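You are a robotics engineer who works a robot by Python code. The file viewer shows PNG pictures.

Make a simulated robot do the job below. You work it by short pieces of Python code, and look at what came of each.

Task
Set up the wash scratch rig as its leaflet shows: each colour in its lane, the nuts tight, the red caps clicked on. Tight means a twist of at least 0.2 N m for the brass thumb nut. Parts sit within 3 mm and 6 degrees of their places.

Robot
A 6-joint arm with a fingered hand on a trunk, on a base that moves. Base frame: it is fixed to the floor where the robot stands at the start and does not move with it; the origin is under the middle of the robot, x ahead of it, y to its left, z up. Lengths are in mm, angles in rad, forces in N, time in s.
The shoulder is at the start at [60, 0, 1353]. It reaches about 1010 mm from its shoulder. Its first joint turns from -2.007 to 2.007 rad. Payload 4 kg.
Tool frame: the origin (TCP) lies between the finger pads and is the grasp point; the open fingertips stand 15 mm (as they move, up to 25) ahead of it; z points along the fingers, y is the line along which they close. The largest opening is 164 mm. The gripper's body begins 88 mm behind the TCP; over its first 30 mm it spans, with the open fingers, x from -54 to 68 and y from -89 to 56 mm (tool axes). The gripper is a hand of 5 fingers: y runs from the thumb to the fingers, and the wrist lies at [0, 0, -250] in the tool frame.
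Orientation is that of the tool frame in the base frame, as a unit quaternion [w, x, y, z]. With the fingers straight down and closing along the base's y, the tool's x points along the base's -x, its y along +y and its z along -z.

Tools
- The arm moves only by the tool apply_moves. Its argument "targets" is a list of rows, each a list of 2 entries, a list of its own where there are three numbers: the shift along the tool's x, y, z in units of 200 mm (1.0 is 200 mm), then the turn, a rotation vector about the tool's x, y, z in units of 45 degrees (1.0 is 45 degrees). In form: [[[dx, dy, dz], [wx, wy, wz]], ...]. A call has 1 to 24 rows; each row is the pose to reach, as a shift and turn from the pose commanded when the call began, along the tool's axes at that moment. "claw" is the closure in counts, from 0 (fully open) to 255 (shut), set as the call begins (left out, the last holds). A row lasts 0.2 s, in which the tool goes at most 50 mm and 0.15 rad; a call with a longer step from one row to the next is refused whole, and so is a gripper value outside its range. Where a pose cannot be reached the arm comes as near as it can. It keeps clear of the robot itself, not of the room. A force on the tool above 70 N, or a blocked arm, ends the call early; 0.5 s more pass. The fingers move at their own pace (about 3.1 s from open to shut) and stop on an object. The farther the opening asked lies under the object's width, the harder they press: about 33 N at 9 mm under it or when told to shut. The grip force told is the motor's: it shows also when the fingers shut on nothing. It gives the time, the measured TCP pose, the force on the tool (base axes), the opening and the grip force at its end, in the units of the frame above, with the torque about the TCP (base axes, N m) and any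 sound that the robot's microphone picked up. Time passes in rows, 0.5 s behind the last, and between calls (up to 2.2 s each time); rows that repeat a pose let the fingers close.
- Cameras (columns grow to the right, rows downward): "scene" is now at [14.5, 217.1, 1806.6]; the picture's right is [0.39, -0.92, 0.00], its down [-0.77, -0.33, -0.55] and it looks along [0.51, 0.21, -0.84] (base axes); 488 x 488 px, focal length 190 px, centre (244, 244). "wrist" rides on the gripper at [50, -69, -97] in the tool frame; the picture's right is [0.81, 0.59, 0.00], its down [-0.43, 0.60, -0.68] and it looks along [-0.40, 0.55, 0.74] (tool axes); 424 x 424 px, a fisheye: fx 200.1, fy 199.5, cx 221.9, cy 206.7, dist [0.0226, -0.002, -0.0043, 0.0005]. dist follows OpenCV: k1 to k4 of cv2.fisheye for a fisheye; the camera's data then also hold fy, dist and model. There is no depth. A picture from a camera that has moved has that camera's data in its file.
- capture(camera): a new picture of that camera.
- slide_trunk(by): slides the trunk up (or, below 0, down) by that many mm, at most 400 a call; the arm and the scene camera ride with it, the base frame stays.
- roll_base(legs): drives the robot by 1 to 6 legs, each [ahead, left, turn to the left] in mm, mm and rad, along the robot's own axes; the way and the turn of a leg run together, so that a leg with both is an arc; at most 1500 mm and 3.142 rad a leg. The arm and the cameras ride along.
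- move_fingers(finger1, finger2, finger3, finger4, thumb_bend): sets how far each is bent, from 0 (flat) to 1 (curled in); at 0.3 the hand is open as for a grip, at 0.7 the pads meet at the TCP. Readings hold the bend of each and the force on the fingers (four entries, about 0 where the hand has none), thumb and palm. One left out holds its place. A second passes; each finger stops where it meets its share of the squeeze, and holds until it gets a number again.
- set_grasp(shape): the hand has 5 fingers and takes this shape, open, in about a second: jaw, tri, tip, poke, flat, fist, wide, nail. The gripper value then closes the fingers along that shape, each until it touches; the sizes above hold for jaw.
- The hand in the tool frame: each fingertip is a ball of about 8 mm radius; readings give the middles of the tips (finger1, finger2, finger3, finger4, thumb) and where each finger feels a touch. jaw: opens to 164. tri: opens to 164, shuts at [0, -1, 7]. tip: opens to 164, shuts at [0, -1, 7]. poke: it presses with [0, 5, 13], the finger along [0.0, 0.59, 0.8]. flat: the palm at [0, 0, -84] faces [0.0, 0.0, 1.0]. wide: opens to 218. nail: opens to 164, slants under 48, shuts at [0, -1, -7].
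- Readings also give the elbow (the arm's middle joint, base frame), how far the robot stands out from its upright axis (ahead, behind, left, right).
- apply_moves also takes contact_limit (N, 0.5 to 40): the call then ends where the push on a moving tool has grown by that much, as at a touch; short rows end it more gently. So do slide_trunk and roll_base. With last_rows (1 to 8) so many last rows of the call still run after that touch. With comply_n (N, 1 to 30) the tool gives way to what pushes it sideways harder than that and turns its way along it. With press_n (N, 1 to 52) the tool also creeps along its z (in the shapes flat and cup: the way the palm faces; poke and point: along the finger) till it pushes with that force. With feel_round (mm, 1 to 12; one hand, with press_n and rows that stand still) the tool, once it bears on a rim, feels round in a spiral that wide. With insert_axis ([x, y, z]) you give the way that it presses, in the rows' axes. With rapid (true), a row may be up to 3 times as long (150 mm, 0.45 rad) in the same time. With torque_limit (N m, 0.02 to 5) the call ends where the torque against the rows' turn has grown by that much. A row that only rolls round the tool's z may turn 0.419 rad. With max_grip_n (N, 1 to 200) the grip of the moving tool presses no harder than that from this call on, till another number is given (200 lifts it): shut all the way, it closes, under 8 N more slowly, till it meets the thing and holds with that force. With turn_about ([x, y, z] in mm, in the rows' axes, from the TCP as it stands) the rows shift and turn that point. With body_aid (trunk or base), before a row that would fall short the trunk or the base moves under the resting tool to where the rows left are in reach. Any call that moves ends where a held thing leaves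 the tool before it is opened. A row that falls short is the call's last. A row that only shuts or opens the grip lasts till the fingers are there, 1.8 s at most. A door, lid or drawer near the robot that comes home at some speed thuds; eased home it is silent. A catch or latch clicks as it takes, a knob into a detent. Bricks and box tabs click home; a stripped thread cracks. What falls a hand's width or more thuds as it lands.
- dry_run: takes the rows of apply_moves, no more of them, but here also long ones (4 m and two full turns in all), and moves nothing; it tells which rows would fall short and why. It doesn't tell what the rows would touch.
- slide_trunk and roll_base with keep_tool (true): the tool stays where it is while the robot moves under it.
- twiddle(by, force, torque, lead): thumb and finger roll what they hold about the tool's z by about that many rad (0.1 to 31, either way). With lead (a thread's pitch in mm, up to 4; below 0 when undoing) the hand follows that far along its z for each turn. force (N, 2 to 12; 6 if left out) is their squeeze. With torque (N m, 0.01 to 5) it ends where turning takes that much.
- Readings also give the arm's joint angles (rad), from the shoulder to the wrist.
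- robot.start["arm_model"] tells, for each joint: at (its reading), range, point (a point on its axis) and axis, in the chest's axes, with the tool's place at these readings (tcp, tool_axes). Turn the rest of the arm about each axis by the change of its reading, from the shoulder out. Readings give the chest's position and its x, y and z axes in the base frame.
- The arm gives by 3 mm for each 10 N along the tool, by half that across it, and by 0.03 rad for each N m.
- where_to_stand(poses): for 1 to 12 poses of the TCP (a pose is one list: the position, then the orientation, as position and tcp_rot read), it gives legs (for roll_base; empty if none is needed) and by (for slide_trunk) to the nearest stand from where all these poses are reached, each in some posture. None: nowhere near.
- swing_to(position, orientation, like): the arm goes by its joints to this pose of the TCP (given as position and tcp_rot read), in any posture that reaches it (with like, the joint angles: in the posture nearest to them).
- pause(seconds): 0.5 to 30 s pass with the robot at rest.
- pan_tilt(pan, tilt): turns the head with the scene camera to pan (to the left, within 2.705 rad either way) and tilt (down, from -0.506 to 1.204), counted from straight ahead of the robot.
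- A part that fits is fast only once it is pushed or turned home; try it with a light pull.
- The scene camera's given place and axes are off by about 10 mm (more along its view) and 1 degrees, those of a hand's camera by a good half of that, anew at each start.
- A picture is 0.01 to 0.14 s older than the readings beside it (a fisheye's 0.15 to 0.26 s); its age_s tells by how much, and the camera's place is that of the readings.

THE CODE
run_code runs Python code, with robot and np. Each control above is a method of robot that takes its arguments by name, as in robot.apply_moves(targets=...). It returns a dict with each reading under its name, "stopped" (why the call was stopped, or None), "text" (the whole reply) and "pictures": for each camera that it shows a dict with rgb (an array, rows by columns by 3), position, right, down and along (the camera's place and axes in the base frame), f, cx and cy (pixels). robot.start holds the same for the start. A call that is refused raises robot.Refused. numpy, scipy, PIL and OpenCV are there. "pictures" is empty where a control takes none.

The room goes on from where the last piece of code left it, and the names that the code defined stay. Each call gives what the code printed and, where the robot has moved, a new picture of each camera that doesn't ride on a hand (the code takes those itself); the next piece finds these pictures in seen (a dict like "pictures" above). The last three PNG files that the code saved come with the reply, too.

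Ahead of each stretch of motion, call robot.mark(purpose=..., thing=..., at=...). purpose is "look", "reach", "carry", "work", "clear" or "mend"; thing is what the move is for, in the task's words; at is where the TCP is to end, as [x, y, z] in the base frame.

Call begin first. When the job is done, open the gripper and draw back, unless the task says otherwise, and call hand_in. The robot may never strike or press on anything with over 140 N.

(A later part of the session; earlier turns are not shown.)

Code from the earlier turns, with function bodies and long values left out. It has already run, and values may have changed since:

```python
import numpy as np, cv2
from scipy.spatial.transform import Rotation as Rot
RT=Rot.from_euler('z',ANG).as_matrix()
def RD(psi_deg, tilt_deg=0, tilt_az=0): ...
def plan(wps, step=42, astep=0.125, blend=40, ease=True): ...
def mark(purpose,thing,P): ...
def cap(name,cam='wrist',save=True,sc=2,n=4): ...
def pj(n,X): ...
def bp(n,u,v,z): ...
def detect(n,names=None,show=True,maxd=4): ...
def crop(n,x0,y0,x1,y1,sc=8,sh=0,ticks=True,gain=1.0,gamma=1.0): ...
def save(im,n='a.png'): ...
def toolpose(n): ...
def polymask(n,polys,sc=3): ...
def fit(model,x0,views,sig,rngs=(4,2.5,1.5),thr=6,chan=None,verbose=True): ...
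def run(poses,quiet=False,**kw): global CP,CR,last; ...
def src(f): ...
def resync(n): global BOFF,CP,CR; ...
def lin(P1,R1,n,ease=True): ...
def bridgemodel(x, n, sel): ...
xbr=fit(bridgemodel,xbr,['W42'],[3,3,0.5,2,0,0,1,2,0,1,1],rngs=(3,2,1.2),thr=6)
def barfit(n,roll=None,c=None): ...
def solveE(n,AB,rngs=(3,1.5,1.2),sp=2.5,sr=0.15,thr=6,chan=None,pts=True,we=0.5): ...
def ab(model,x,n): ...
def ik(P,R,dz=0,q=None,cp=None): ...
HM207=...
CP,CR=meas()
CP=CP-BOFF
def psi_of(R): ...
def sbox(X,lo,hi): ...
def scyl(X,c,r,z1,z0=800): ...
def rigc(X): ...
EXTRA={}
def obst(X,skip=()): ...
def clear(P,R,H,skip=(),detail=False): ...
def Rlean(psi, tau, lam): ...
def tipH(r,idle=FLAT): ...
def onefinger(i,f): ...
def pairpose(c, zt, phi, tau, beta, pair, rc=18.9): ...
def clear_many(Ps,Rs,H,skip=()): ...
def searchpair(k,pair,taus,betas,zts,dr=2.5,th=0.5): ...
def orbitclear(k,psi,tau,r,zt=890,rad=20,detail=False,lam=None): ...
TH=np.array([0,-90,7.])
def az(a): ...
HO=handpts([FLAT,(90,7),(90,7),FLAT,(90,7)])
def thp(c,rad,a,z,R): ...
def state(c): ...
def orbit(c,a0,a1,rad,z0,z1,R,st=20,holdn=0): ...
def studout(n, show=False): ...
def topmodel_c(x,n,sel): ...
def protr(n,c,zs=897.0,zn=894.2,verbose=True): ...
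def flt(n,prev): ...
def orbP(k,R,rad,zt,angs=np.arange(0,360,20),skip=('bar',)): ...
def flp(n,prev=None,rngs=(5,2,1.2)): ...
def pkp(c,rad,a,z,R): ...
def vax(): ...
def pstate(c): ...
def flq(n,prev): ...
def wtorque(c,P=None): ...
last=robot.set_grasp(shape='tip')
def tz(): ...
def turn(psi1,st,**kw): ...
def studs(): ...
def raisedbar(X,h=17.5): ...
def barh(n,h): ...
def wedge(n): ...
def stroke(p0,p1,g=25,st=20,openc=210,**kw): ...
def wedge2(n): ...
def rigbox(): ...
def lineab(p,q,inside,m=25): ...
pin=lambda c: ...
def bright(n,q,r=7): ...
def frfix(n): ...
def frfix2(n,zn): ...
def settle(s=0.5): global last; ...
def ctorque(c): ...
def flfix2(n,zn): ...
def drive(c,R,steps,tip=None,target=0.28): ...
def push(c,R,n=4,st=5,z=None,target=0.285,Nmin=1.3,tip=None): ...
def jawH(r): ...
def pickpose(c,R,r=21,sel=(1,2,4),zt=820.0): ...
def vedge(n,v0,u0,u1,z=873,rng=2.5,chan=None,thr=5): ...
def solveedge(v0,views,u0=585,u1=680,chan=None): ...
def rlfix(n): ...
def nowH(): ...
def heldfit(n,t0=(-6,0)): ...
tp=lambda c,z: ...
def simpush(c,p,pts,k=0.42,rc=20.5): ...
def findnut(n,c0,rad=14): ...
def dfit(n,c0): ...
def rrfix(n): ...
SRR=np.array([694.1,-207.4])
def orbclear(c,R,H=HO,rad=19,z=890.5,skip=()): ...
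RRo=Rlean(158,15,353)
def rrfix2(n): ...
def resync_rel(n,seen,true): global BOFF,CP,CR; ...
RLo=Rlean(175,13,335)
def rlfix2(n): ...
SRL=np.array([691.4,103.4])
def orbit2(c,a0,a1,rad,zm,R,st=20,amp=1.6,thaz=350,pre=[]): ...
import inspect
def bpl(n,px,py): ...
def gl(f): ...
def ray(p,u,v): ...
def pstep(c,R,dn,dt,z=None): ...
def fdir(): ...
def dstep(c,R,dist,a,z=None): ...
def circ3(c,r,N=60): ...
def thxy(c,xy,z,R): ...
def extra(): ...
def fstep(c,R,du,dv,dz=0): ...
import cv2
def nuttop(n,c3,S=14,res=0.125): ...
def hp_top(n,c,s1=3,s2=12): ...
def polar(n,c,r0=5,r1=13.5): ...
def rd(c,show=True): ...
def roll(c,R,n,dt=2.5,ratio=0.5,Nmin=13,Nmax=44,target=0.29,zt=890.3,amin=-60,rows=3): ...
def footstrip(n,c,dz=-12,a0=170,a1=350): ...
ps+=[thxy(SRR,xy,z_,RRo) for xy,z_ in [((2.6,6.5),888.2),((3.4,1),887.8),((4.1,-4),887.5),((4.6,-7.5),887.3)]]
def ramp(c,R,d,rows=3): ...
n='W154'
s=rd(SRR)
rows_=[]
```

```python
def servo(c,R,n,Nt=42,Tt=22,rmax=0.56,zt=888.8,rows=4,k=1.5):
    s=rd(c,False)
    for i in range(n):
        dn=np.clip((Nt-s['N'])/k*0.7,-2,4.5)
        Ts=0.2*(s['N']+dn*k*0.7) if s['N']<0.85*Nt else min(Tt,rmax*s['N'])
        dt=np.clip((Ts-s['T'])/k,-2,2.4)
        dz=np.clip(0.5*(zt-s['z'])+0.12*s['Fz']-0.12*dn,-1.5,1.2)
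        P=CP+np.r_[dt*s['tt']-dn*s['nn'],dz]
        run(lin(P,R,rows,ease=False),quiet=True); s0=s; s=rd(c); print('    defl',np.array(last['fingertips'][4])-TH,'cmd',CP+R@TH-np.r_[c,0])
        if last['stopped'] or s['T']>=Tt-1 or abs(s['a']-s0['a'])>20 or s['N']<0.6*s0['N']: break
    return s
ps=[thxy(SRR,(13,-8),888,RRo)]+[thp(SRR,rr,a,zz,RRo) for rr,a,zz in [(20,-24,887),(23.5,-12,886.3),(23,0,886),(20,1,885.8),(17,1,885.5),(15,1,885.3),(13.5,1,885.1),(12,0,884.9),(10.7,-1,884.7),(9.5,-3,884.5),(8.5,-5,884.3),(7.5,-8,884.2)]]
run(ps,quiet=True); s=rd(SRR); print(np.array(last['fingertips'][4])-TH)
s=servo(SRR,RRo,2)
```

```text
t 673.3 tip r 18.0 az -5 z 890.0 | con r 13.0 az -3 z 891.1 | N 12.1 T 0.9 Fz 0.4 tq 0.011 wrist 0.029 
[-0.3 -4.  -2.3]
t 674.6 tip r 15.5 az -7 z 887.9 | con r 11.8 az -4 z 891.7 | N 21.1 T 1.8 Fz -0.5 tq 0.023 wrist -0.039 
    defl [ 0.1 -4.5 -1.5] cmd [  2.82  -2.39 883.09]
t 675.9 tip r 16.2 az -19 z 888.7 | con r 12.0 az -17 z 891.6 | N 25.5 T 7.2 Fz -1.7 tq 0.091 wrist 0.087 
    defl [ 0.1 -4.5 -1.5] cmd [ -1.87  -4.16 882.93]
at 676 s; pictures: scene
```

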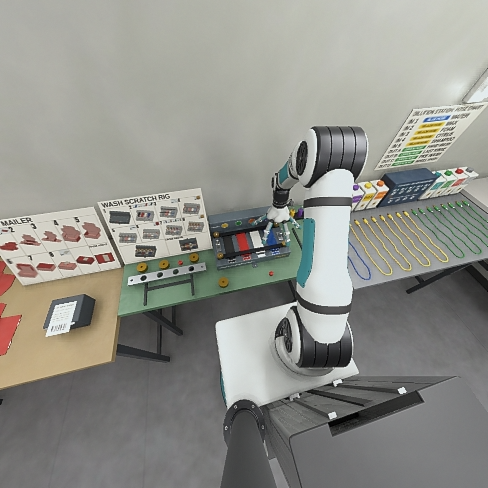

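```python
n='W155'; cap(n,sc=2,save=False,n=8)
rrfix2(n)
rows_=[]
for n_ in ['W151','W153','W154','W155']:
    rows_.append(footstrip(n_,SRR)); rows_.append(np.full((3,720,3),255,np.uint8))
save(cv2.resize(np.concatenate(rows_,0),None,fx=1.5,fy=1.5),'a.png')
save(crop(n,80,45,180,145,sc=9,gamma=0.8),'b.png')
```

```text
['lab1', 'lab3', 'c1'] W155 TCP [ 626.66 -180.19  916.78] rot [-0.33 -2.21  1.34] off [13.14 -1.76  4.59] sd [0.26 0.18 0.31] edges 211 0.12 {'lab1': 0.5, 'lab3': 0.7, 'c1': 0.4}
at 676 s; pictures: a.png, b.png
```

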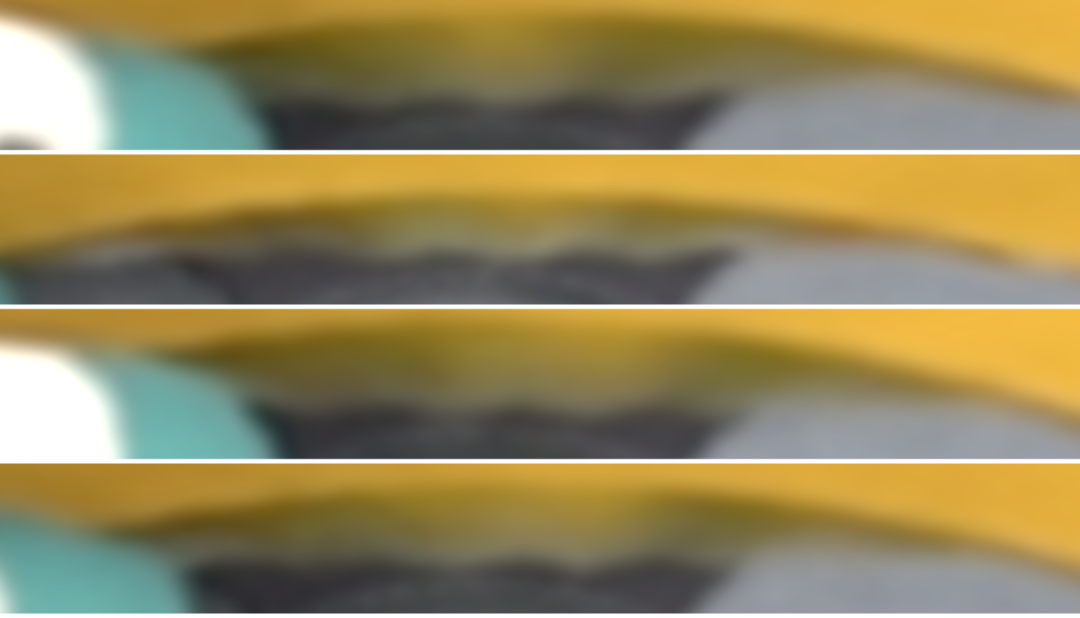

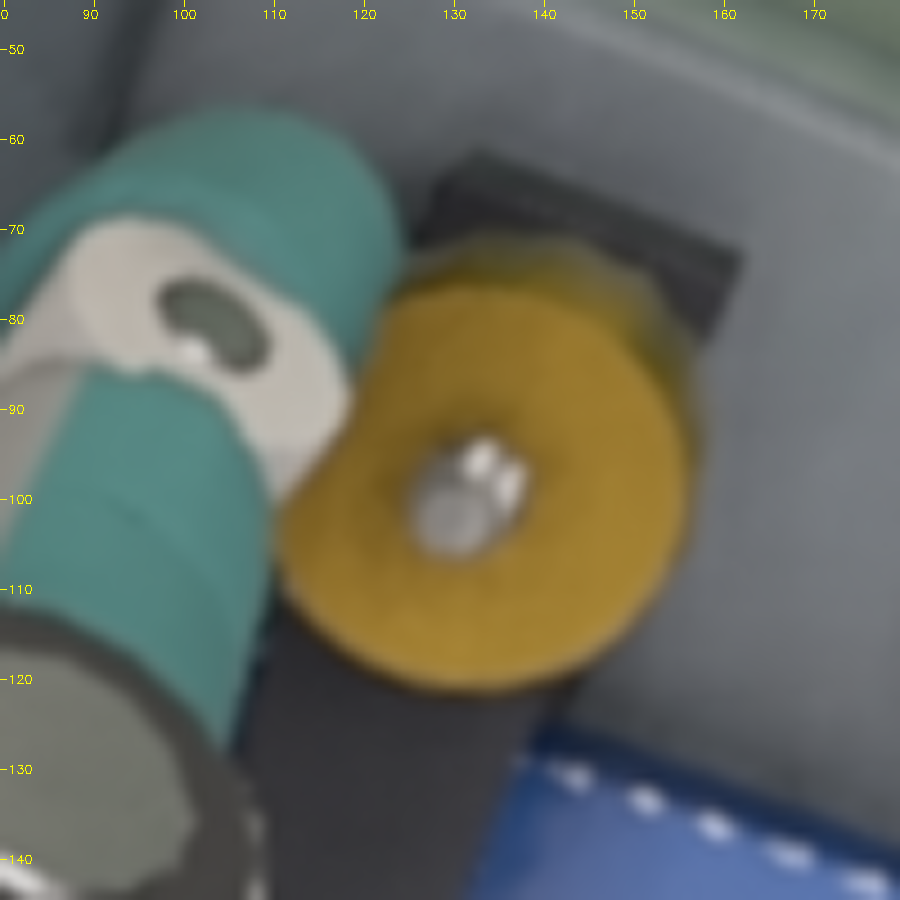

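```python
s=servo(SRR,RRo,3,Nt=40)
```

```text
t 677.2 tip r 16.3 az -10 z 888.2 | con r 11.8 az -10 z 892.2 | N 30.0 T 1.7 Fz -1.3 tq 0.022 wrist 0.045 
    defl [-1.2 -7.2 -2.8] cmd [ -5.91  -2.05 882.23]
t 678.3 tip r 15.6 az -18 z 891.1 | con r 10.9 az -14 z 893.8 | N 35.8 T 8.1 Fz -3.2 tq 0.103 wrist 0.071 
    defl [ 0.1 -9.  -4. ] cmd [-10.76  -3.61 881.86]
t 679.2 tip r 15.9 az -19 z 891.6 | con r 11.8 az -21 z 893.5 | N 34.6 T 12.7 Fz -1.2 tq 0.162 wrist 0.137 
    defl [-0.4 -9.1 -5.1] cmd [-13.31  -5.38 880.36]
at 679 s; pictures: scene
```

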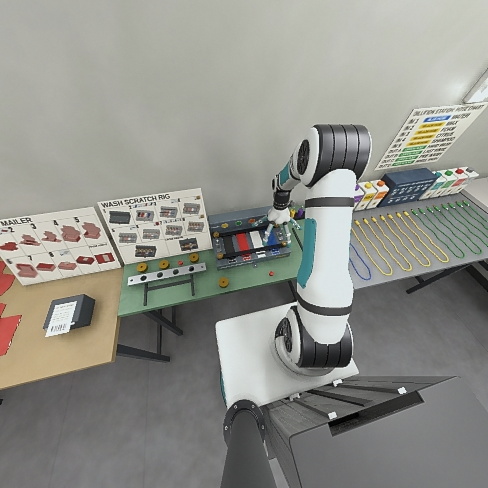

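```python
for i in range(3):
    s0=s
    run(lin(CP+np.r_[1.9*s['tt']-0.3*s['nn'],0],RRo,3,ease=False),quiet=True); s=rd(SRR); print('    defl',np.array(last['fingertips'][4])-TH,'cmd',CP+RRo@TH-np.r_[SRR,0])
    if last['stopped'] or (s['T']*0.0127+s['w'])/2>0.245 or abs(s['a']-s0['a'])>12 or s['N']<25: break
```

```text
t 680.1 tip r 15.7 az -27 z 890.7 | con r 12.1 az -28 z 892.7 | N 32.5 T 17.5 Fz -0.6 tq 0.223 wrist 0.215 
    defl [ 0.3 -9.4 -4.8] cmd [-14.24  -7.06 880.36]
t 681.2 tip r 22.3 az -165 z 880.1 | con r 13.9 az -161 z 893.8 | N 1.2 T -1.0 Fz -0.4 tq -0.013 wrist -0.044 
    defl [-0.5  5.7  2.7] cmd [-15.39  -8.61 880.36]
at 681 s; pictures: scene
```

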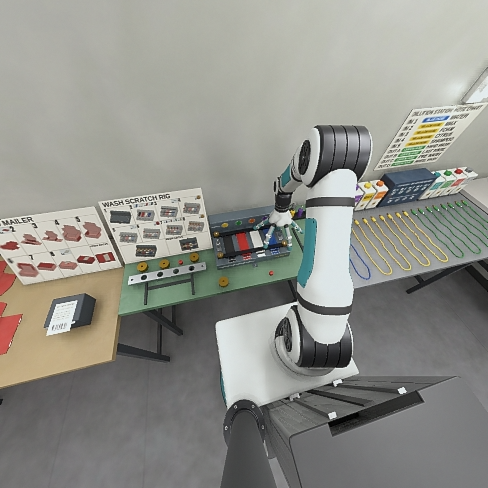

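```python
settle()
n='W156'; cap(n,sc=2,n=8)
rrfix2(n); s=rd(SRR)
save(crop(n,40,45,180,145,sc=7,gamma=0.8),'b.png')
```

```text
['lab1', 'lab3', 'c1'] W156 TCP [ 598.54 -183.56  911.5 ] rot [-0.04 -0.38 -0.1 ] off [-1.47 -0.68  1.88] sd [0.16 0.17 0.23] edges 206 0.15 {'lab1': 0.4, 'lab3': 0.2, 'c1': 0.5}
t 681.7 tip r 23.4 az -167 z 882.1 | con r 13.8 az -159 z 895.3 | N 3.7 T -2.4 Fz 1.4 tq -0.031 wrist -0.063
at 682 s; pictures: scene, W156.png, b.png
```

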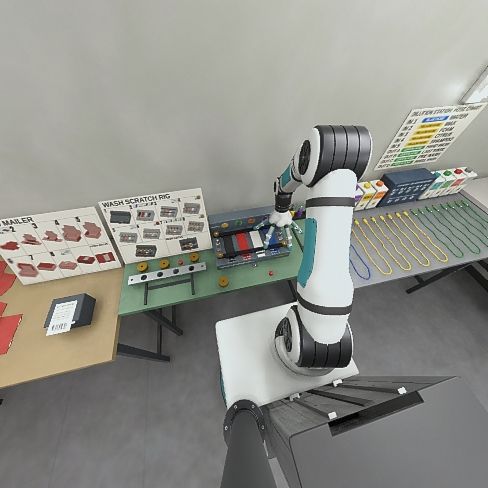

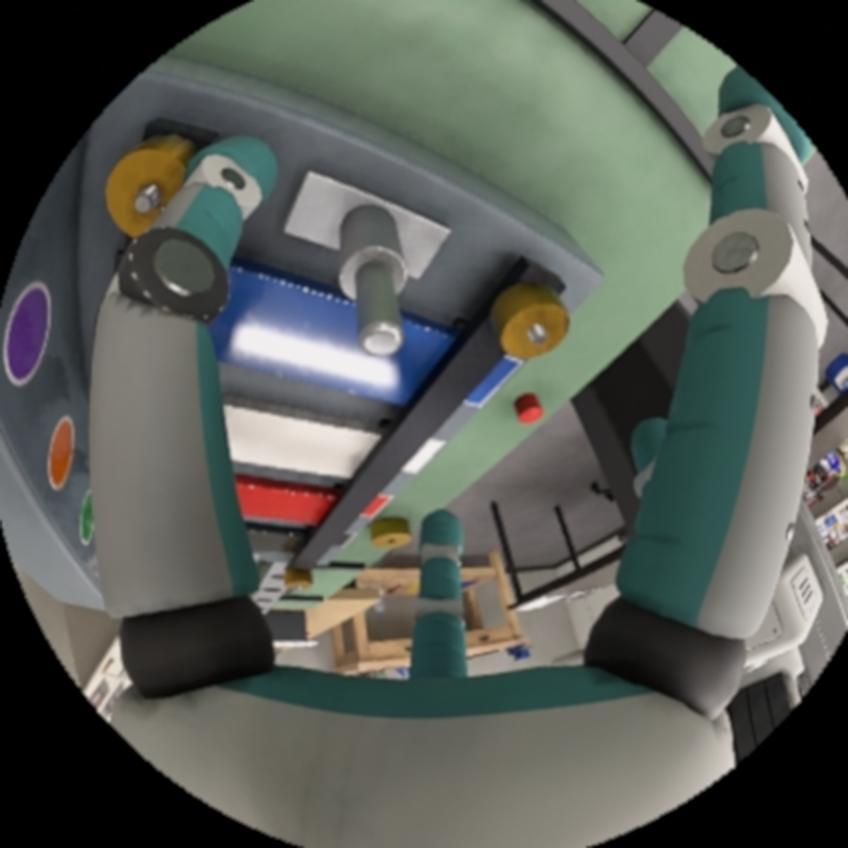

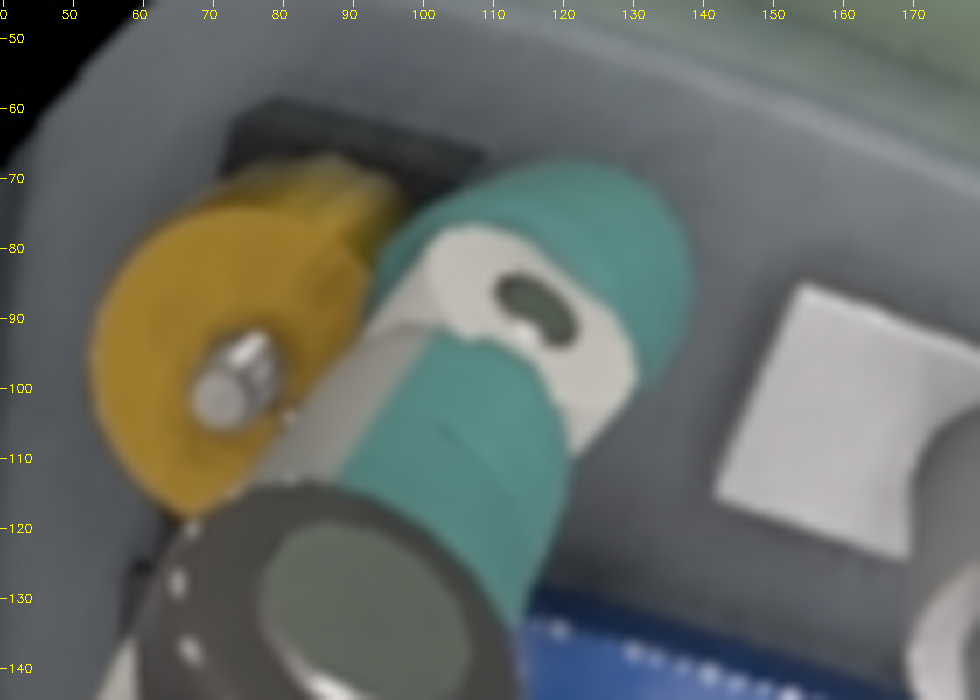

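```python
rows_=[]
for n_ in ['W153','W154','W155','W156']:
    try: rows_.append(footstrip(n_,SRR)); rows_.append(np.full((3,720,3),255,np.uint8))
    except Exception as e: print(e)
print(protr('W156',SRR))
save(cv2.resize(np.concatenate(rows_,0),None,fx=1.5,fy=1.5),'a.png')
wps=[thxy(SRR,(-24,-8),888,RRo),thxy(SRR,(-20,-4),925,RRo),thp(SRL,22,-12,925,RLo),thp(SRL,23.5,5,897,RLo)]
ps=plan(wps,blend=12)
for P_,R_ in ps: print(P_+R_@TH,round(float(clear(P_,R_,HO,skip=('nutRR',))),1))
for xy,z_ in [((23.5,2),886),((-14,-4),880.5),((-15,-8),880.5),((0,-21),888),((-21,0),885)]:
    print(xy,clear(*thxy(SRL,xy,z_,RLo),HO,skip=('nutRL','bar'),detail=True))
```

```text
W156 stud [ 694.1 -207.4  897.     2.1] nut top [ 694.1  -207.4   893.67   13.12] protrusion 3.33
(array([ 694.1, -207.4,  897. ,    2.1]), array([ 694.1 , -207.4 ,  893.67,   13.12]))
[ 671.13 -214.83  893.21] 9.2
[ 674.35 -207.66  922.73] 28.6
[ 680.35 -165.44  924.74] 35.5
[ 685.99 -122.89  924.58] 29.3
[691.48 -80.29 924.5 ] 31.3
[696.82 -37.66 924.5 ] 25.7
[702.02   5.01 924.57] 20.2
[707.07  47.69 924.72] 14.8
[711.99  90.38 924.53] 9.6
[714.17 103.2  906.51] 5.5
[714.81 105.45 897.  ] 2.5
(23.5, 2) {}
(-14, -4) {}
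(-15, -8) {}
(0, -21) {}
(-21, 0) {}
at 682 s; pictures: a.png
```

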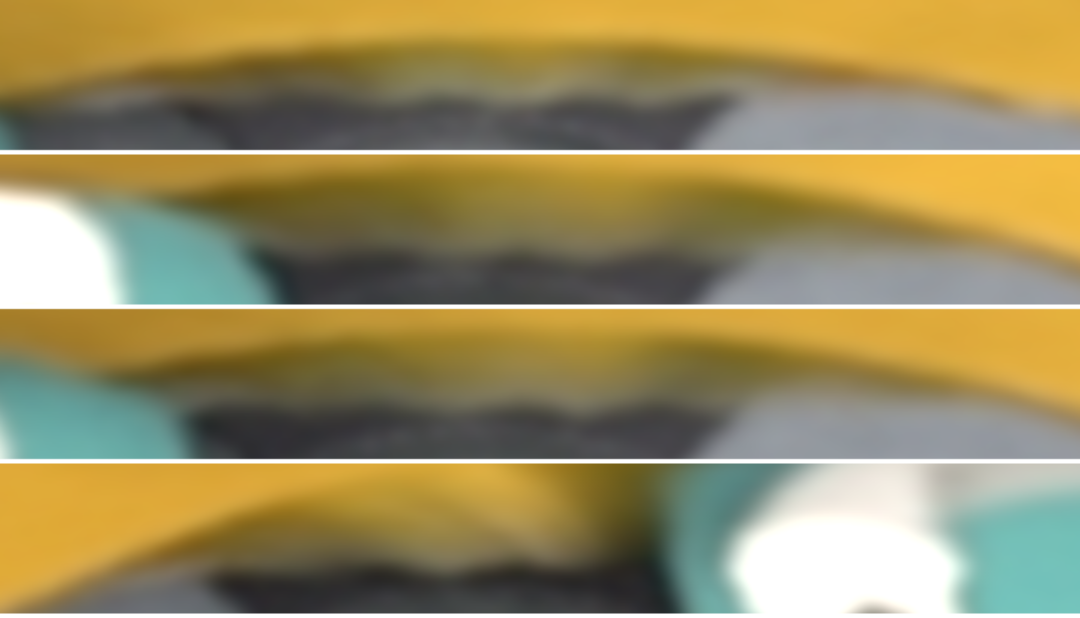

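```python
wps=[thxy(SRR,(-24,-8),888,RRo),thxy(SRR,(-20,-4),925,RRo),thxy(SRL,(-2,12),925,RLo),thp(SRL,21,90,899,RLo)]
ps=plan(wps,blend=12)
for P_,R_ in ps: print(P_+R_@TH,round(float(clear(P_,R_,HO,skip=('nutRR',))),1))
mark('reach','brass thumb nut (rear left)',wps[-1][0])
run(ps); settle()
n='W157'; cap(n,sc=2,n=8); rlfix2(n); print(protr(n,SRL)); s=rd(SRL); print(np.array(last['fingertips'][4])-TH)
rows_=[]
for n_ in ['W143','W144','W145','W157']:
    rows_.append(footstrip(n_,SRL)); rows_.append(np.full((3,720,3),255,np.uint8))
save(cv2.resize(np.clip(np.concatenate(rows_,0)*1.8,0,255).astype(np.uint8),None,fx=1.5,fy=1.5),'b.png')
```

```text
[ 671.1  -214.76  893.83] 9.7
[ 674.25 -205.79  923.67] 28.5
[ 676.93 -161.63  924.73] 35.9
[ 679.3  -117.33  924.58] 32.2
[681.54 -73.   924.5 ] 35.2
[683.62 -28.63 924.5 ] 33.4
[685.57  15.77 924.57] 35.3
[687.37  60.19 924.72] 33.1
[689.03 104.62 924.84] 19.5
[690.66 121.08 908.6 ] 4.3
[691.4 124.4 899. ] 0.2
t 684.4  pos [604.7 132.4 923.7] err [-0.44  1.74 -1.15] rerr [-0.43 -0.02  0.05] F [-0.21  0.82  1.  ] Tq [0.02 0.02 0.01] w 164.0 gf 0.1
['w1', 'bh0', 'w4'] W157 TCP [604.38 132.31 923.31] rot [-0.3  -0.17 -0.07] off [-0.76  1.65 -1.53] sd [0.2  0.13 0.25] edges 83 0.15 {'w1': 0.1, 'bh0': 0.2, 'w4': 0.2}
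W157 stud [691.31 103.6  897.     2.02] nut top [691.32 103.6  892.25  12.66] protrusion 4.75
(array([691.31, 103.6 , 897.  ,   2.02]), array([691.32, 103.6 , 892.25,  12.66]))
t 684.9 tip r 21.2 az 92 z 899.2 | con - | N -0.2 T -0.2 Fz 0.0 tq -0.002 wrist -0.001 
[ 0.6 -0.1 -0.9]
at 685 s; pictures: scene, W157.png, b.png
```

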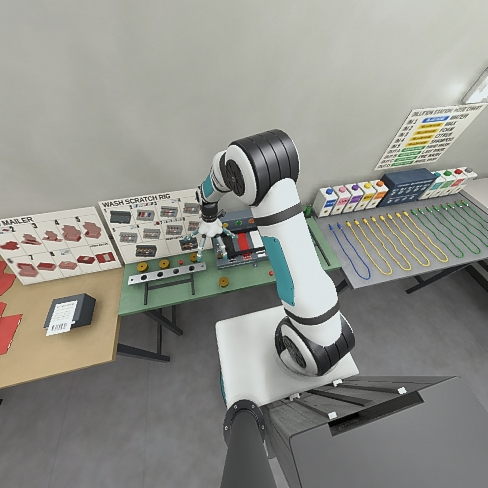

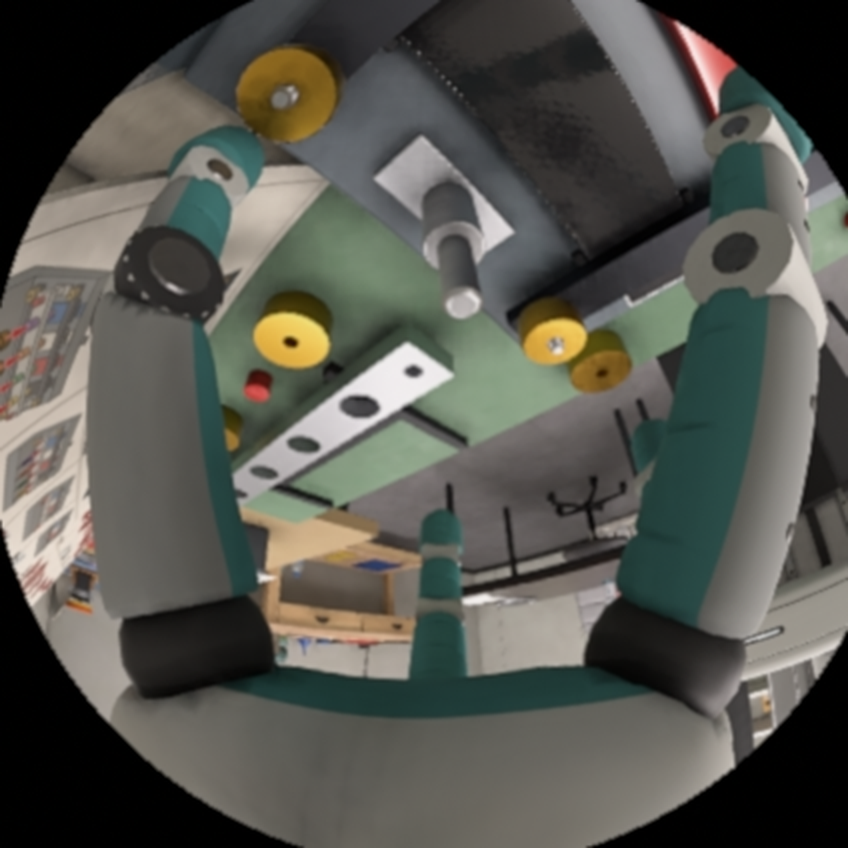

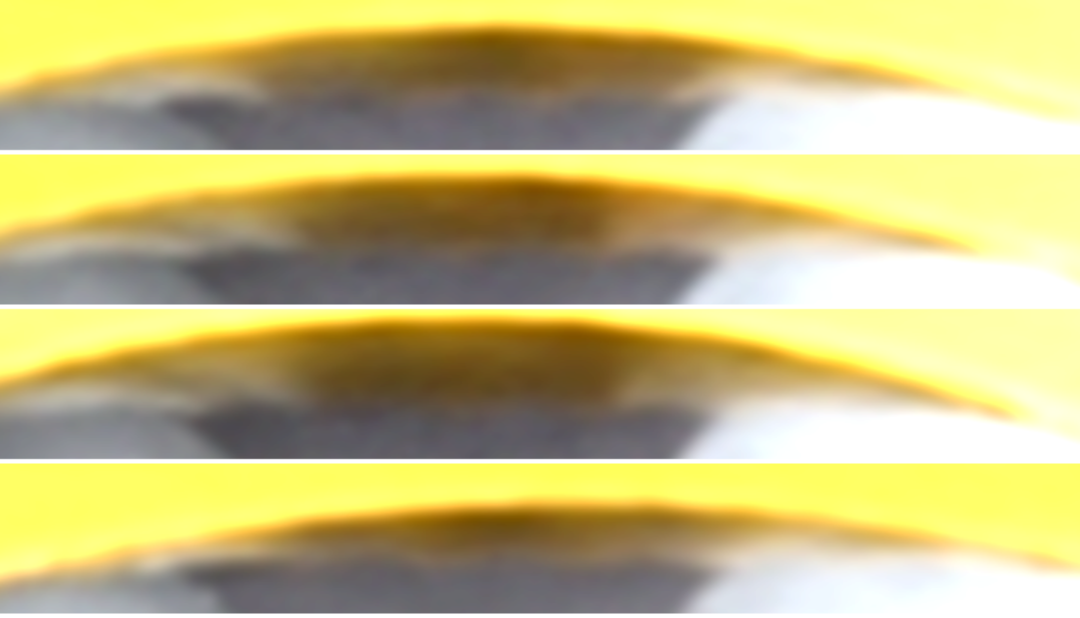

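```python
mark('work','brass thumb nut (rear left)',thxy(SRL,(11,-10),889.5,RLo)[0])
ps=[thp(SRL,20.6,92,893.5,RLo),thp(SRL,19.5,93,890.5,RLo),thp(SRL,15,92,890.2,RLo)]+[thxy(SRL,xy,z_,RLo) for xy,z_ in [((1,9),889.8),((2.8,3),889.4),((4.3,-2.5),889.1),((5.6,-6.8),888.9),((6.3,-9),888.8)]]
print([round(float(clear(P_,R_,HO,skip=('nutRL','bar'))),1) for P_,R_ in ps+[thxy(SRL,(14,-10),888,RLo)]])
run(ps,quiet=True); s=rd(SRL); print(fdir(),np.array(last['fingertips'][4])-TH)
```

```text
[1.2, 2.0, 6.4, 12.3, 16.1, 15.8, 15.6, 15.5, 14.7]
t 686.9 tip r 17.7 az 105 z 891.2 | con r 13.2 az 83 z 891.7 | N 42.4 T 10.7 Fz 3.3 tq 0.136 wrist 0.232 
(np.float64(43.72470697443266), np.float64(108.14850582004324)) [0.2 6.4 1. ]
at 687 s; pictures: scene
```

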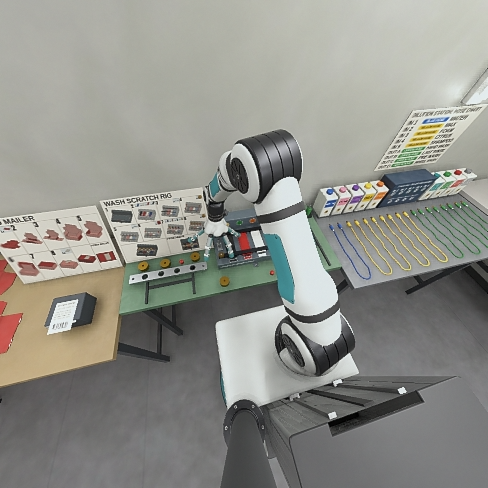

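```python
def vtorque(n,c,fix):
    fix(n); r_=protr(n,c,verbose=False); Ps,Rs=toolpose(n)[:2]
    zn=892.7 if c is SRL else 894.5
    cc=np.array(bp(n,*pj(n,r_[1][:3]),zn))[:2]
    F=RT.T@np.array(last.get('mean force',last['ft_force'])); Tq=RT.T@np.array(last['wrist_torque']); e=Ps[:2]-cc
    print('nut',cc,'vision-lever torque %.3f'%(Tq[2]+(e[0]*F[1]-e[1]*F[0])/1000))
cap('W158',sc=2,n=6,save=False); vtorque('W158',SRL,rlfix2)
s=ramp(SRL,RLo,(1.2,-2.4,0),rows=2)
cap('W159',sc=2,n=6,save=False); vtorque('W159',SRL,rlfix2)
rows_=[]
for n_ in ['W145','W157','W158','W159']:
    rows_.append(footstrip(n_,SRL)); rows_.append(np.full((3,720,3),255,np.uint8))
save(cv2.resize(np.clip(np.concatenate(rows_,0)*1.8,0,255).astype(np.uint8),None,fx=1.5,fy=1.5),'b.png')
```

```text
['w1', 'bh0', 'w4'] W158 TCP [608.36 116.84 915.58] rot [ 1.72 -0.63  6.22] off [-3.08 16.18  0.94] sd [0.24 0.15 0.23] edges 80 0.17 {'w1': 0.2, 'bh0': 0.1, 'w4': 0.6}
nut [691.84 103.71] vision-lever torque 0.290
t 687.8 tip r 17.2 az 101 z 889.3 | con r 13.9 az 76 z 885.9 | N 45.3 T 20.6 Fz 5.9 tq 0.261 wrist 0.406 
   F 49.7 dir 113 [0.4, -85.7, 7.7]
['w1', 'bh0', 'w4'] W159 TCP [606.41 114.87 915.29] rot [ 2.19 -0.25  6.97] off [-6.23 16.6   0.65] sd [0.23 0.16 0.25] edges 77 0.25 {'w1': 0.1, 'bh0': 0.0, 'w4': 0.3}
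nut [691.65 103.08] vision-lever torque 0.411
at 688 s; pictures: scene, b.png
```

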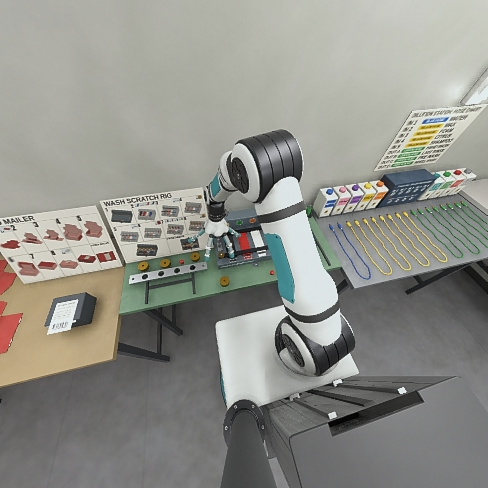

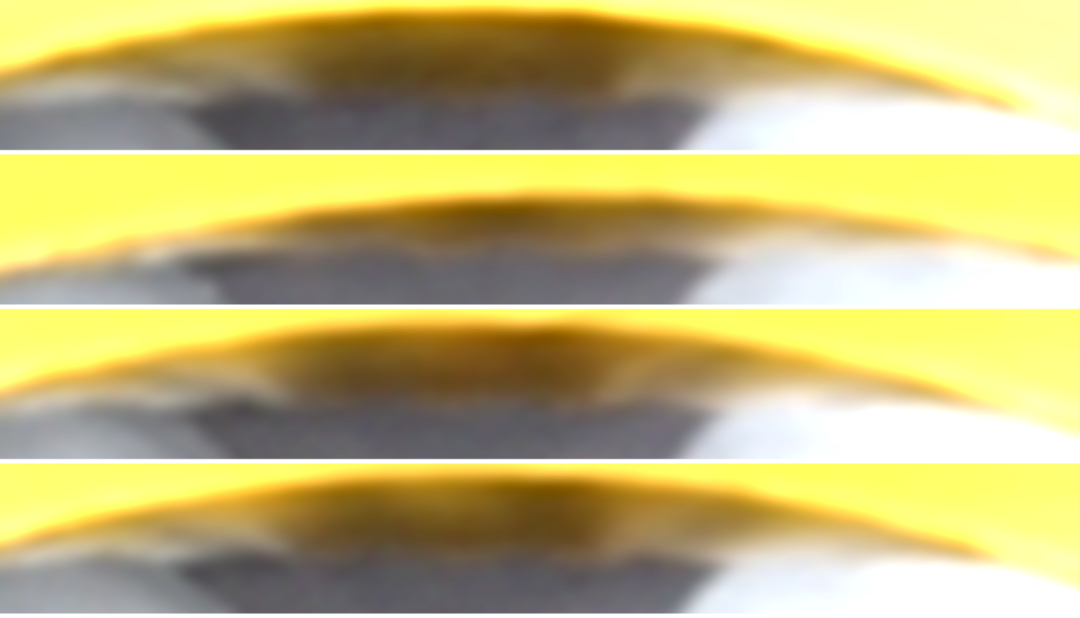

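```python
print(xbr)
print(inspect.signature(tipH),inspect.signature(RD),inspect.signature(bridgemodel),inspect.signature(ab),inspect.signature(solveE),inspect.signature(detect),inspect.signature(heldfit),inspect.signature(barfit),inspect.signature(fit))
print(src(rlfix2)); print(src(bridgemodel)); print(src(barfit))
for k_,v_ in EXTRA.items(): print(k_,type(v_))
print(src(obst))
```

```text
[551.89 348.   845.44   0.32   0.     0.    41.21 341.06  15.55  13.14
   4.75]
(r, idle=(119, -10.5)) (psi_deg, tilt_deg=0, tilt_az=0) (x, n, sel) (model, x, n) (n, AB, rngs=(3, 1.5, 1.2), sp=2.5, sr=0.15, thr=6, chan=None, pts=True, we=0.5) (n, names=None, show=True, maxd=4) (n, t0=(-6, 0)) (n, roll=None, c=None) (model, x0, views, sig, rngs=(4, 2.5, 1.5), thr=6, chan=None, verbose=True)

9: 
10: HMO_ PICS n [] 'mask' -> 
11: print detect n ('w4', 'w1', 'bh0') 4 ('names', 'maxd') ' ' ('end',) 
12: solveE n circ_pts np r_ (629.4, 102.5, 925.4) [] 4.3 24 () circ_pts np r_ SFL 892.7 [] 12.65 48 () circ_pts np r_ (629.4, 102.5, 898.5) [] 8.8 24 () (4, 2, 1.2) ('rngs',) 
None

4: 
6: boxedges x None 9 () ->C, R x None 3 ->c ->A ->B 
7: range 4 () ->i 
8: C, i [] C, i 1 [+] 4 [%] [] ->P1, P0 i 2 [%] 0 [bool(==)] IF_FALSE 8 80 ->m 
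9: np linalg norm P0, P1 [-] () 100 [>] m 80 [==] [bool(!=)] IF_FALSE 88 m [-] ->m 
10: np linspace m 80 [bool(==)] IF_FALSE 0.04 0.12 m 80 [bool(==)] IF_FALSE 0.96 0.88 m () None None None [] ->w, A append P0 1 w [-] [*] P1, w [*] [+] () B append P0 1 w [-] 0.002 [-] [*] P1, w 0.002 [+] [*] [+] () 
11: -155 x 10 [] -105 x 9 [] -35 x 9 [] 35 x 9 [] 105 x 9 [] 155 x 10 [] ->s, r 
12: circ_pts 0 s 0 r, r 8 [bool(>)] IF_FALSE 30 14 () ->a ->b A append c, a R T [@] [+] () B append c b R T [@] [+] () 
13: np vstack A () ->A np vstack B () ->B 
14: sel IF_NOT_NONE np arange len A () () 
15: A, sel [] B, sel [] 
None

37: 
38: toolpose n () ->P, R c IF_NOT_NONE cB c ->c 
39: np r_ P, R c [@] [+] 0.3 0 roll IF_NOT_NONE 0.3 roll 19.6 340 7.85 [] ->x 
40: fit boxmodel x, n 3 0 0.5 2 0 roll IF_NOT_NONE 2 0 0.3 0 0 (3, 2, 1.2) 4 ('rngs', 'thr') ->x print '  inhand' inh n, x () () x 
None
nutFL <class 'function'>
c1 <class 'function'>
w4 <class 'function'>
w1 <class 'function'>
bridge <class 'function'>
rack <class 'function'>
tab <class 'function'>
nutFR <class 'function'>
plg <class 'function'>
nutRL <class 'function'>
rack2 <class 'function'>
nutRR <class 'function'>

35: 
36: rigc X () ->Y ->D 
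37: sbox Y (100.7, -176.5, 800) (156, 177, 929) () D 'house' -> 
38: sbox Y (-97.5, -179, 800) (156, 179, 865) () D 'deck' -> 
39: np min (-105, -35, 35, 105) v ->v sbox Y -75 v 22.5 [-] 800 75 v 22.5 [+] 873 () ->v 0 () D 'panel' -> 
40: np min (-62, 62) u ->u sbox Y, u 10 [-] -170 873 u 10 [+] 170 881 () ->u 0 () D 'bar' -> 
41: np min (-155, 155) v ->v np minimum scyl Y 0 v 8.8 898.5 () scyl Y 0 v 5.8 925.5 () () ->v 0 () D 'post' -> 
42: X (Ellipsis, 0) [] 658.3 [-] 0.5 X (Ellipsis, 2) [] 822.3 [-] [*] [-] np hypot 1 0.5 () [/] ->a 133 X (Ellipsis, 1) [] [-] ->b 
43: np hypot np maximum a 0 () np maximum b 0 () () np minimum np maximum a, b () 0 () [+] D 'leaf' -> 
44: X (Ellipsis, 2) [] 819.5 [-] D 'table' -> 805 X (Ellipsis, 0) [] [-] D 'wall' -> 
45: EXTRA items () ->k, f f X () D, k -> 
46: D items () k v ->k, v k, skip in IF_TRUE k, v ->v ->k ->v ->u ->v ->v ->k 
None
at 688 s; pictures: none, as the robot has not moved
```

```python
EXTRA['w2']=lambda X: scyl(X,608.7,369.2,22.5,839.5)
EXTRA['w3']=lambda X: scyl(X,614.8,468.7,22.5,839.5)
EXTRA['c2']=lambda X: scyl(X,605.9,294.9,9.3,833)
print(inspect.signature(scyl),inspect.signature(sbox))
RB=RD(0.32); PB=np.array([555.2,326.0,843.6])   # tips' centres at 836.6
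Hb=tipH(35.4)
print(clear(PB,RB,Hb,detail=True),clear(PB,RB,Hb))
un=[thxy(SRL,xy,z_,RLo) for xy,z_ in [((6,-5),889),((4,2.5),889.5),((2,10),890),((0.5,16.5),891),((0,20.5),896),((-1,19),912)]]
Pst=un[-1][0]
wps=[(Pst+np.array([-12,8,45]),Rlean(170,10,335)),(np.array([570,215,985.]),RD(95)),(np.array([555,322,950.]),RD(5)),(PB+[0,0,48],RB)]
CP0,CR0=CP.copy(),CR.copy(); CP,CR=un[-1]
ps=plan(wps,step=42,astep=0.14,blend=30); CP,CR=CP0,CR0
for P_,R_ in un+ps: print(P_,round(psi_of(R_)),round(float(clear(P_,R_,HO,skip=('nutRL',))),1))
print(len(un+ps))
```

```text
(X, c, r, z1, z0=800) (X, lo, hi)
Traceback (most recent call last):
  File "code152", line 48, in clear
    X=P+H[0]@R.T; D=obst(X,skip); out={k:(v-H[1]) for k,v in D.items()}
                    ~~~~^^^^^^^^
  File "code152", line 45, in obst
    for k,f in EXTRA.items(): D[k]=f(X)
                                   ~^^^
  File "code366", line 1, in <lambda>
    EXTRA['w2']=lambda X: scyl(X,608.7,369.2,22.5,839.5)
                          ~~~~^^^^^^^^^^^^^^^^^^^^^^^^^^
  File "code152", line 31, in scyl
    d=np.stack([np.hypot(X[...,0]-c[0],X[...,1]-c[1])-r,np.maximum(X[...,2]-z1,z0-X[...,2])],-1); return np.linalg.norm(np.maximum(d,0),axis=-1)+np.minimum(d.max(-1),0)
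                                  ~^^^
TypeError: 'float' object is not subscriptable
at 688 s; pictures: none, as the robot has not moved
```

```python
EXTRA['w2']=lambda X: scyl(X,(608.7,369.2),22.5,839.5)
EXTRA['w3']=lambda X: scyl(X,(614.8,468.7),22.5,839.5)
EXTRA['c2']=lambda X: scyl(X,(605.9,294.9),9.3,833)
print(clear(PB,RB,Hb,detail=True),clear(PB,RB,Hb))
un=[thxy(SRL,xy,z_,RLo) for xy,z_ in [((6,-5),889),((4,2.5),889.5),((2,10),890),((0.5,16.5),891),((0,20.5),896),((-1,19),912)]]
Pst=un[-1][0]
wps=[(Pst+np.array([-12,8,45]),Rlean(170,10,335)),(np.array([570,215,985.]),RD(95)),(np.array([555,322,950.]),RD(5)),(PB+[0,0,48],RB)]
CP0,CR0=CP.copy(),CR.copy(); CP,CR=un[-1]
ps=plan(wps,step=42,astep=0.14,blend=30); CP,CR=CP0,CR0
for P_,R_ in un+ps: print(P_,round(psi_of(R_)),round(float(clear(P_,R_,HO,skip=('nutRL',))),1))
print(len(un+ps))
```

```text
{'w2': (-2.4, 'f2D')} -2.3779112386693324
[611.13 104.66 914.85] 175 -0.3
[609.13 112.16 915.35] 175 0.2
[607.13 119.66 915.85] 175 0.7
[605.63 126.16 916.85] 175 1.9
[605.13 130.16 921.85] 175 1.4
[604.13 128.66 937.85] 175 7.3
[599.87 131.5  953.83] 174 16.9
[591.34 143.48 977.83] 169 34.7
[589.24 148.86 980.62] 161 42.1
[587.06 155.26 982.51] 153 41.8
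[584.79 162.7  983.51] 145 38.5
[582.45 170.94 983.79] 137 36.1
[580.1  179.25 984.02] 129 35.9
[577.76 187.56 984.24] 121 35.7
[575.52 195.85 984.19] 113 35.7
[573.47 204.12 983.72] 105 37.6
[571.58 212.36 982.84] 97 41.3
[569.68 221.56 981.36] 89 46.3
[567.92 231.15 979.25] 81 52.6
[566.41 240.7  976.57] 73 60.3
[565.06 250.23 973.48] 65 69.4
[563.73 259.76 970.36] 57 64.4
[562.39 269.29 967.24] 49 60.8
[561.05 278.82 964.13] 41 58.8
[559.72 288.35 961.01] 33 58.4
[558.4  297.73 957.78] 25 59.4
[557.28 305.87 953.61] 17 61.4
[556.39 312.51 948.3 ] 9 64.2
[555.13 323.21 927.15] 3 60.1
[555.16 325.28 902.07] 1 47.3
[555.2 326.  891.6] 0 36.8
31
at 688 s; pictures: none, as the robot has not moved
```

```python
for r_ in (35.4,34):
    H_=tipH(r_); m=H_[2]
    print('r',r_,[np.round(H_[0][m==k][-1],1) for k in (5,8,14)])
    for z_ in (844,846,848):
        print(' z',z_,[(dv,round(float(clear(np.array([555.2,348+dv,z_]),RB,H_,skip=('bridge',))),1)) for dv in (-35,-30,-26,-22,-18,0,22,26,30)])
for psi in (180,):
    for z_ in (844,846): print(psi,z_,[(dv,round(float(clear(np.array([548.6,348+dv,z_]),RD(psi+0.32),tipH(35.4),skip=('bridge',))),1)) for dv in (-10,-5,0)])
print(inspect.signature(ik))
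```

```text
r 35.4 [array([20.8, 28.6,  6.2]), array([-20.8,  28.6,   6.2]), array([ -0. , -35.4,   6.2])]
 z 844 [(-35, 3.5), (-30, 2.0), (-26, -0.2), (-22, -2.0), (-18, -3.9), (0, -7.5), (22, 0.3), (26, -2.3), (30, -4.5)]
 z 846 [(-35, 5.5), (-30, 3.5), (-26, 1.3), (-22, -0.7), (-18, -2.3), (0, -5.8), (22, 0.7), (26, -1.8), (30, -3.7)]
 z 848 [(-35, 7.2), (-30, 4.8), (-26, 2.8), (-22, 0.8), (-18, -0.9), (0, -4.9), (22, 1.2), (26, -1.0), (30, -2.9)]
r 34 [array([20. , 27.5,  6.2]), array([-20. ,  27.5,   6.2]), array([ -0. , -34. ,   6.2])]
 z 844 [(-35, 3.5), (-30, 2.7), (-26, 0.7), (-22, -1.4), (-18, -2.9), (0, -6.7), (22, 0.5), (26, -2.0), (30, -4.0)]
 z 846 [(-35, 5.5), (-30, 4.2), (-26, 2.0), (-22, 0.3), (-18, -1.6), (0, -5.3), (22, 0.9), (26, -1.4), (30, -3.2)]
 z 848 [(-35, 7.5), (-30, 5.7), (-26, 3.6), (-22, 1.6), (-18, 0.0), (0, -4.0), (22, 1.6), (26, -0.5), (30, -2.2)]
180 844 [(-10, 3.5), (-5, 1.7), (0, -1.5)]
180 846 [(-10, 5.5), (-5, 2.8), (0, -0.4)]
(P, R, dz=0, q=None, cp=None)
at 688 s; pictures: none, as the robot has not moved
```

```python
print(last['joint angles'],[j['range'] for j in robot.start['arm_model']['joints']] if isinstance(robot.start['arm_model'],dict) and 'joints' in robot.start['arm_model'] else robot.start['arm_model'])
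for P_,psi in [((548.6,341,845),180.3),((627.3,-59.5,945),180.4),((627.3,-59.5,912),180.4),((633.7,-82,912),0.4)]:
    print(P_,psi,ik(np.array(P_,float),RD(psi)))
def q4(R): 
    q=Rot.from_matrix(RT@R).as_quat(); return [q[3],q[0],q[1],q[2]]
print(robot.where_to_stand(poses=[list(RT@np.array([548.6,341,845.]))+q4(RD(180.3)),list(RT@np.array([627.3,-59.5,912.]))+q4(RD(180.4))]))
```

```text
[-0.258, 0.668, 0.0, 1.765, 0.215, 0.897, -3.053] {'at': [0.22166, 0.23353, 0.0, 2.06123, -0.00017, 0.84666, -1.79228], 'range': [[-1.95477, 1.95477], [-0.31416, 2.70526], [0.0, 0.0], [0.03491, 2.56563], [-2.86234, 2.86234], [-1.41372, 1.41372], [-3.00197, 3.00197]], 'point': [[58.6, -0.7, -99.6], [58.5, -0.7, 0.4], [82.3, -6.2, 103.4], [174.8, -27.2, 334.7], [294.5, -54.1, 278.3], [495.6, -99.3, 96.4], [495.7, -99.3, 26.4]], 'axis': [[0.0011, 0.0005, -1.0], [0.2198, 0.9755, 0.0008], [0.0, 0.0, 0.0], [0.2198, 0.9755, 0.0008], [0.7316, -0.1643, -0.6617], [0.2197, 0.9756, 0.0007], [0.0011, 0.0005, -1.0]], 'slides': [False, False, False, False, False, False, False], 'tcp': [495.9, -99.2, -153.6], 'tool_axes': [[-1.0, 0.0, -0.0011], [0.0, 1.0, 0.0005], [0.0011, 0.0005, -1.0]]}
(548.6, 341, 845) 180.3 (array([-0.83,  0.88,  0.  ,  1.71,  0.  ,  0.56, -2.3 ]), 0.0)
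(627.3, -59.5, 945) 180.4 (array([-0.03,  0.47,  0.  ,  2.13, -0.09,  0.54, -3.  ]), 10.5)
(627.3, -59.5, 912) 180.4 (array([-0.02,  0.55,  0.  ,  2.12, -0.09,  0.47, -3.  ]), 9.4)
(633.7, -82, 912) 0.4 (array([ 0.06,  0.56,  0.  ,  2.1 ,  0.  ,  0.49, -0.04]), 0.0)
{'stopped': None, 'text': 'legs: [[0.0, 75.0, 0.0]]\nby: 0.0', 'legs': [[0.0, 75.0, 0.0]], 'by': 0.0, 'pictures': {}}
at 688 s; pictures: scene
```

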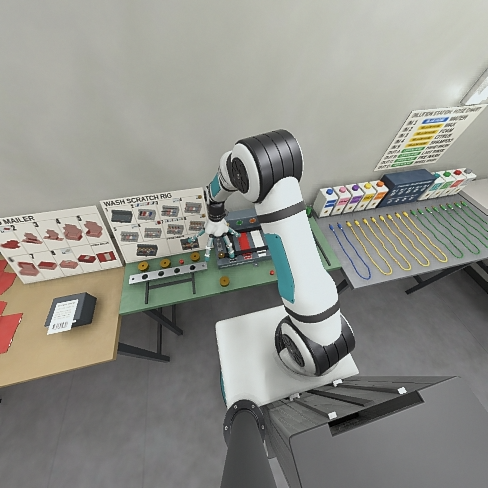

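```python
PB=np.array([554.8,320.0,845.3])
wps=[(Pst+np.array([-12,8,45]),Rlean(170,10,335)),(np.array([570,215,985.]),RD(95)),(np.array([555,317,950.]),RD(5)),(PB+[0,0,36],RB)]
CP0,CR0=CP.copy(),CR.copy(); CP,CR=un[-1]
ps=plan(wps,step=42,astep=0.14,blend=30); CP,CR=CP0,CR0
mark('clear','brass thumb nut (rear left)',ps[1][0])
run(un+ps[:2]); 
if not last['stopped']:
    mark('reach','silver bridge',wps[-1][0])
    run(ps[2:],claw=170); settle()
    n='W160'; cap(n,sc=2); print(last['fingertips'],last['gripper_width'])
```

```text
t 690.0  pos [591.72 145.21 978.  ] err [0.3  1.91 0.29] rerr [-0.1  -0.04 -0.  ] F [ 0.46  0.19 -0.4 ] Tq [ 0.03 -0.01  0.01] w 163.6 gf 0.1
t 695.3  pos [552.57 320.22 878.9 ] err [-2.23  0.22 -2.4 ] rerr [-0.16  0.04 -0.21] F [ 0.95 -0.56  0.2 ] Tq [-0.    0.01  0.03] w 55.7 gf 0.0
[[111.7, -36.0, -9.9], [20.8, 28.3, 6.0], [-20.5, 28.9, 5.9], [-112.6, -36.2, -10.9], [-0.1, -35.5, 6.3]] 55.7
at 696 s; pictures: scene, W160.png
```

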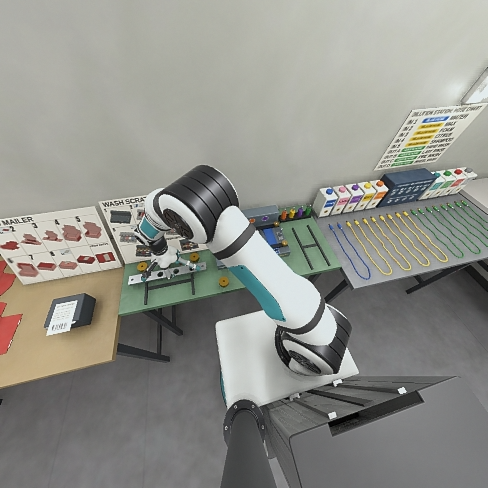

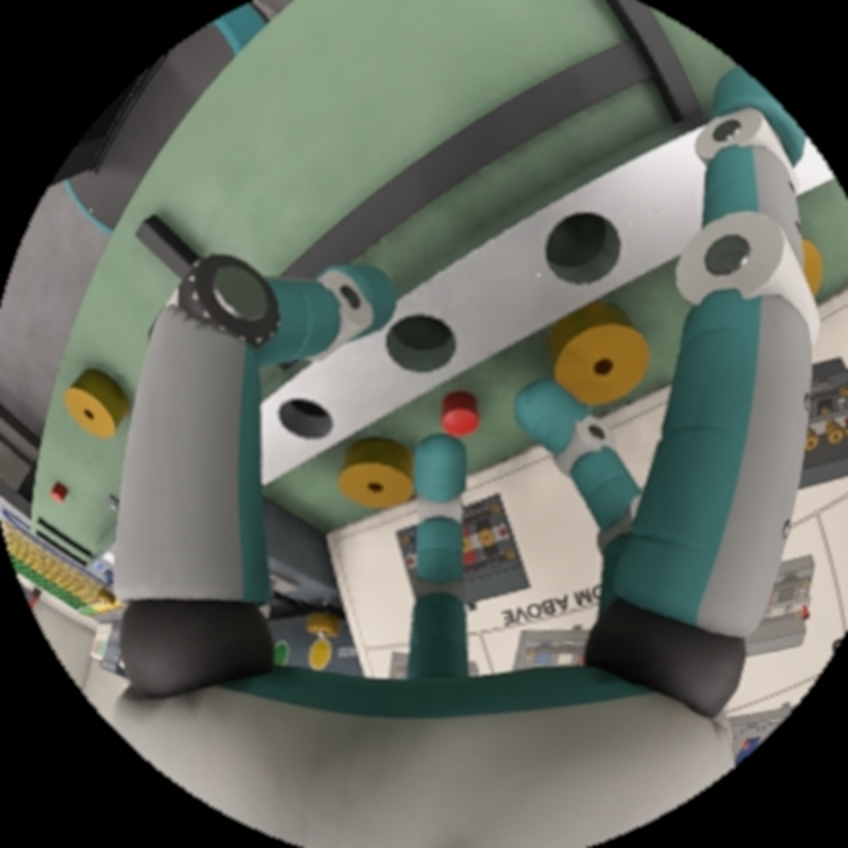

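```python
n='W160'
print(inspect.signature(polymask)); print(src(polymask)); print(src(resync)); print(src(resync_rel))
def pmask(polys):
    m=np.zeros((424,424),np.uint8)
    for p in polys: cv2.fillPoly(m,[np.round(np.array(p)/2).astype(np.int32)],1)
    return m.astype(bool)
print(type(HM207),HM207.dtype,HM207.mean(),HM207[400,212],HM207[100,212])
```

```text
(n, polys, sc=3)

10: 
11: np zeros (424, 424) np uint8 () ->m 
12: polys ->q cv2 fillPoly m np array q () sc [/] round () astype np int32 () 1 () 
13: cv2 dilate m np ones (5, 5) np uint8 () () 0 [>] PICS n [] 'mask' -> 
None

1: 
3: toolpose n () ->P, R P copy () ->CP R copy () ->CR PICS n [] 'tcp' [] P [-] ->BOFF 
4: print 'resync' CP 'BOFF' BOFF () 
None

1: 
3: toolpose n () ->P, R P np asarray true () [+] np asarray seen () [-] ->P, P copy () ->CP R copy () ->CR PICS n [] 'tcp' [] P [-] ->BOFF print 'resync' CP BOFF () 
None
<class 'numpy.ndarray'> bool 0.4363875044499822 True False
at 696 s; pictures: none, as the robot has not moved
```

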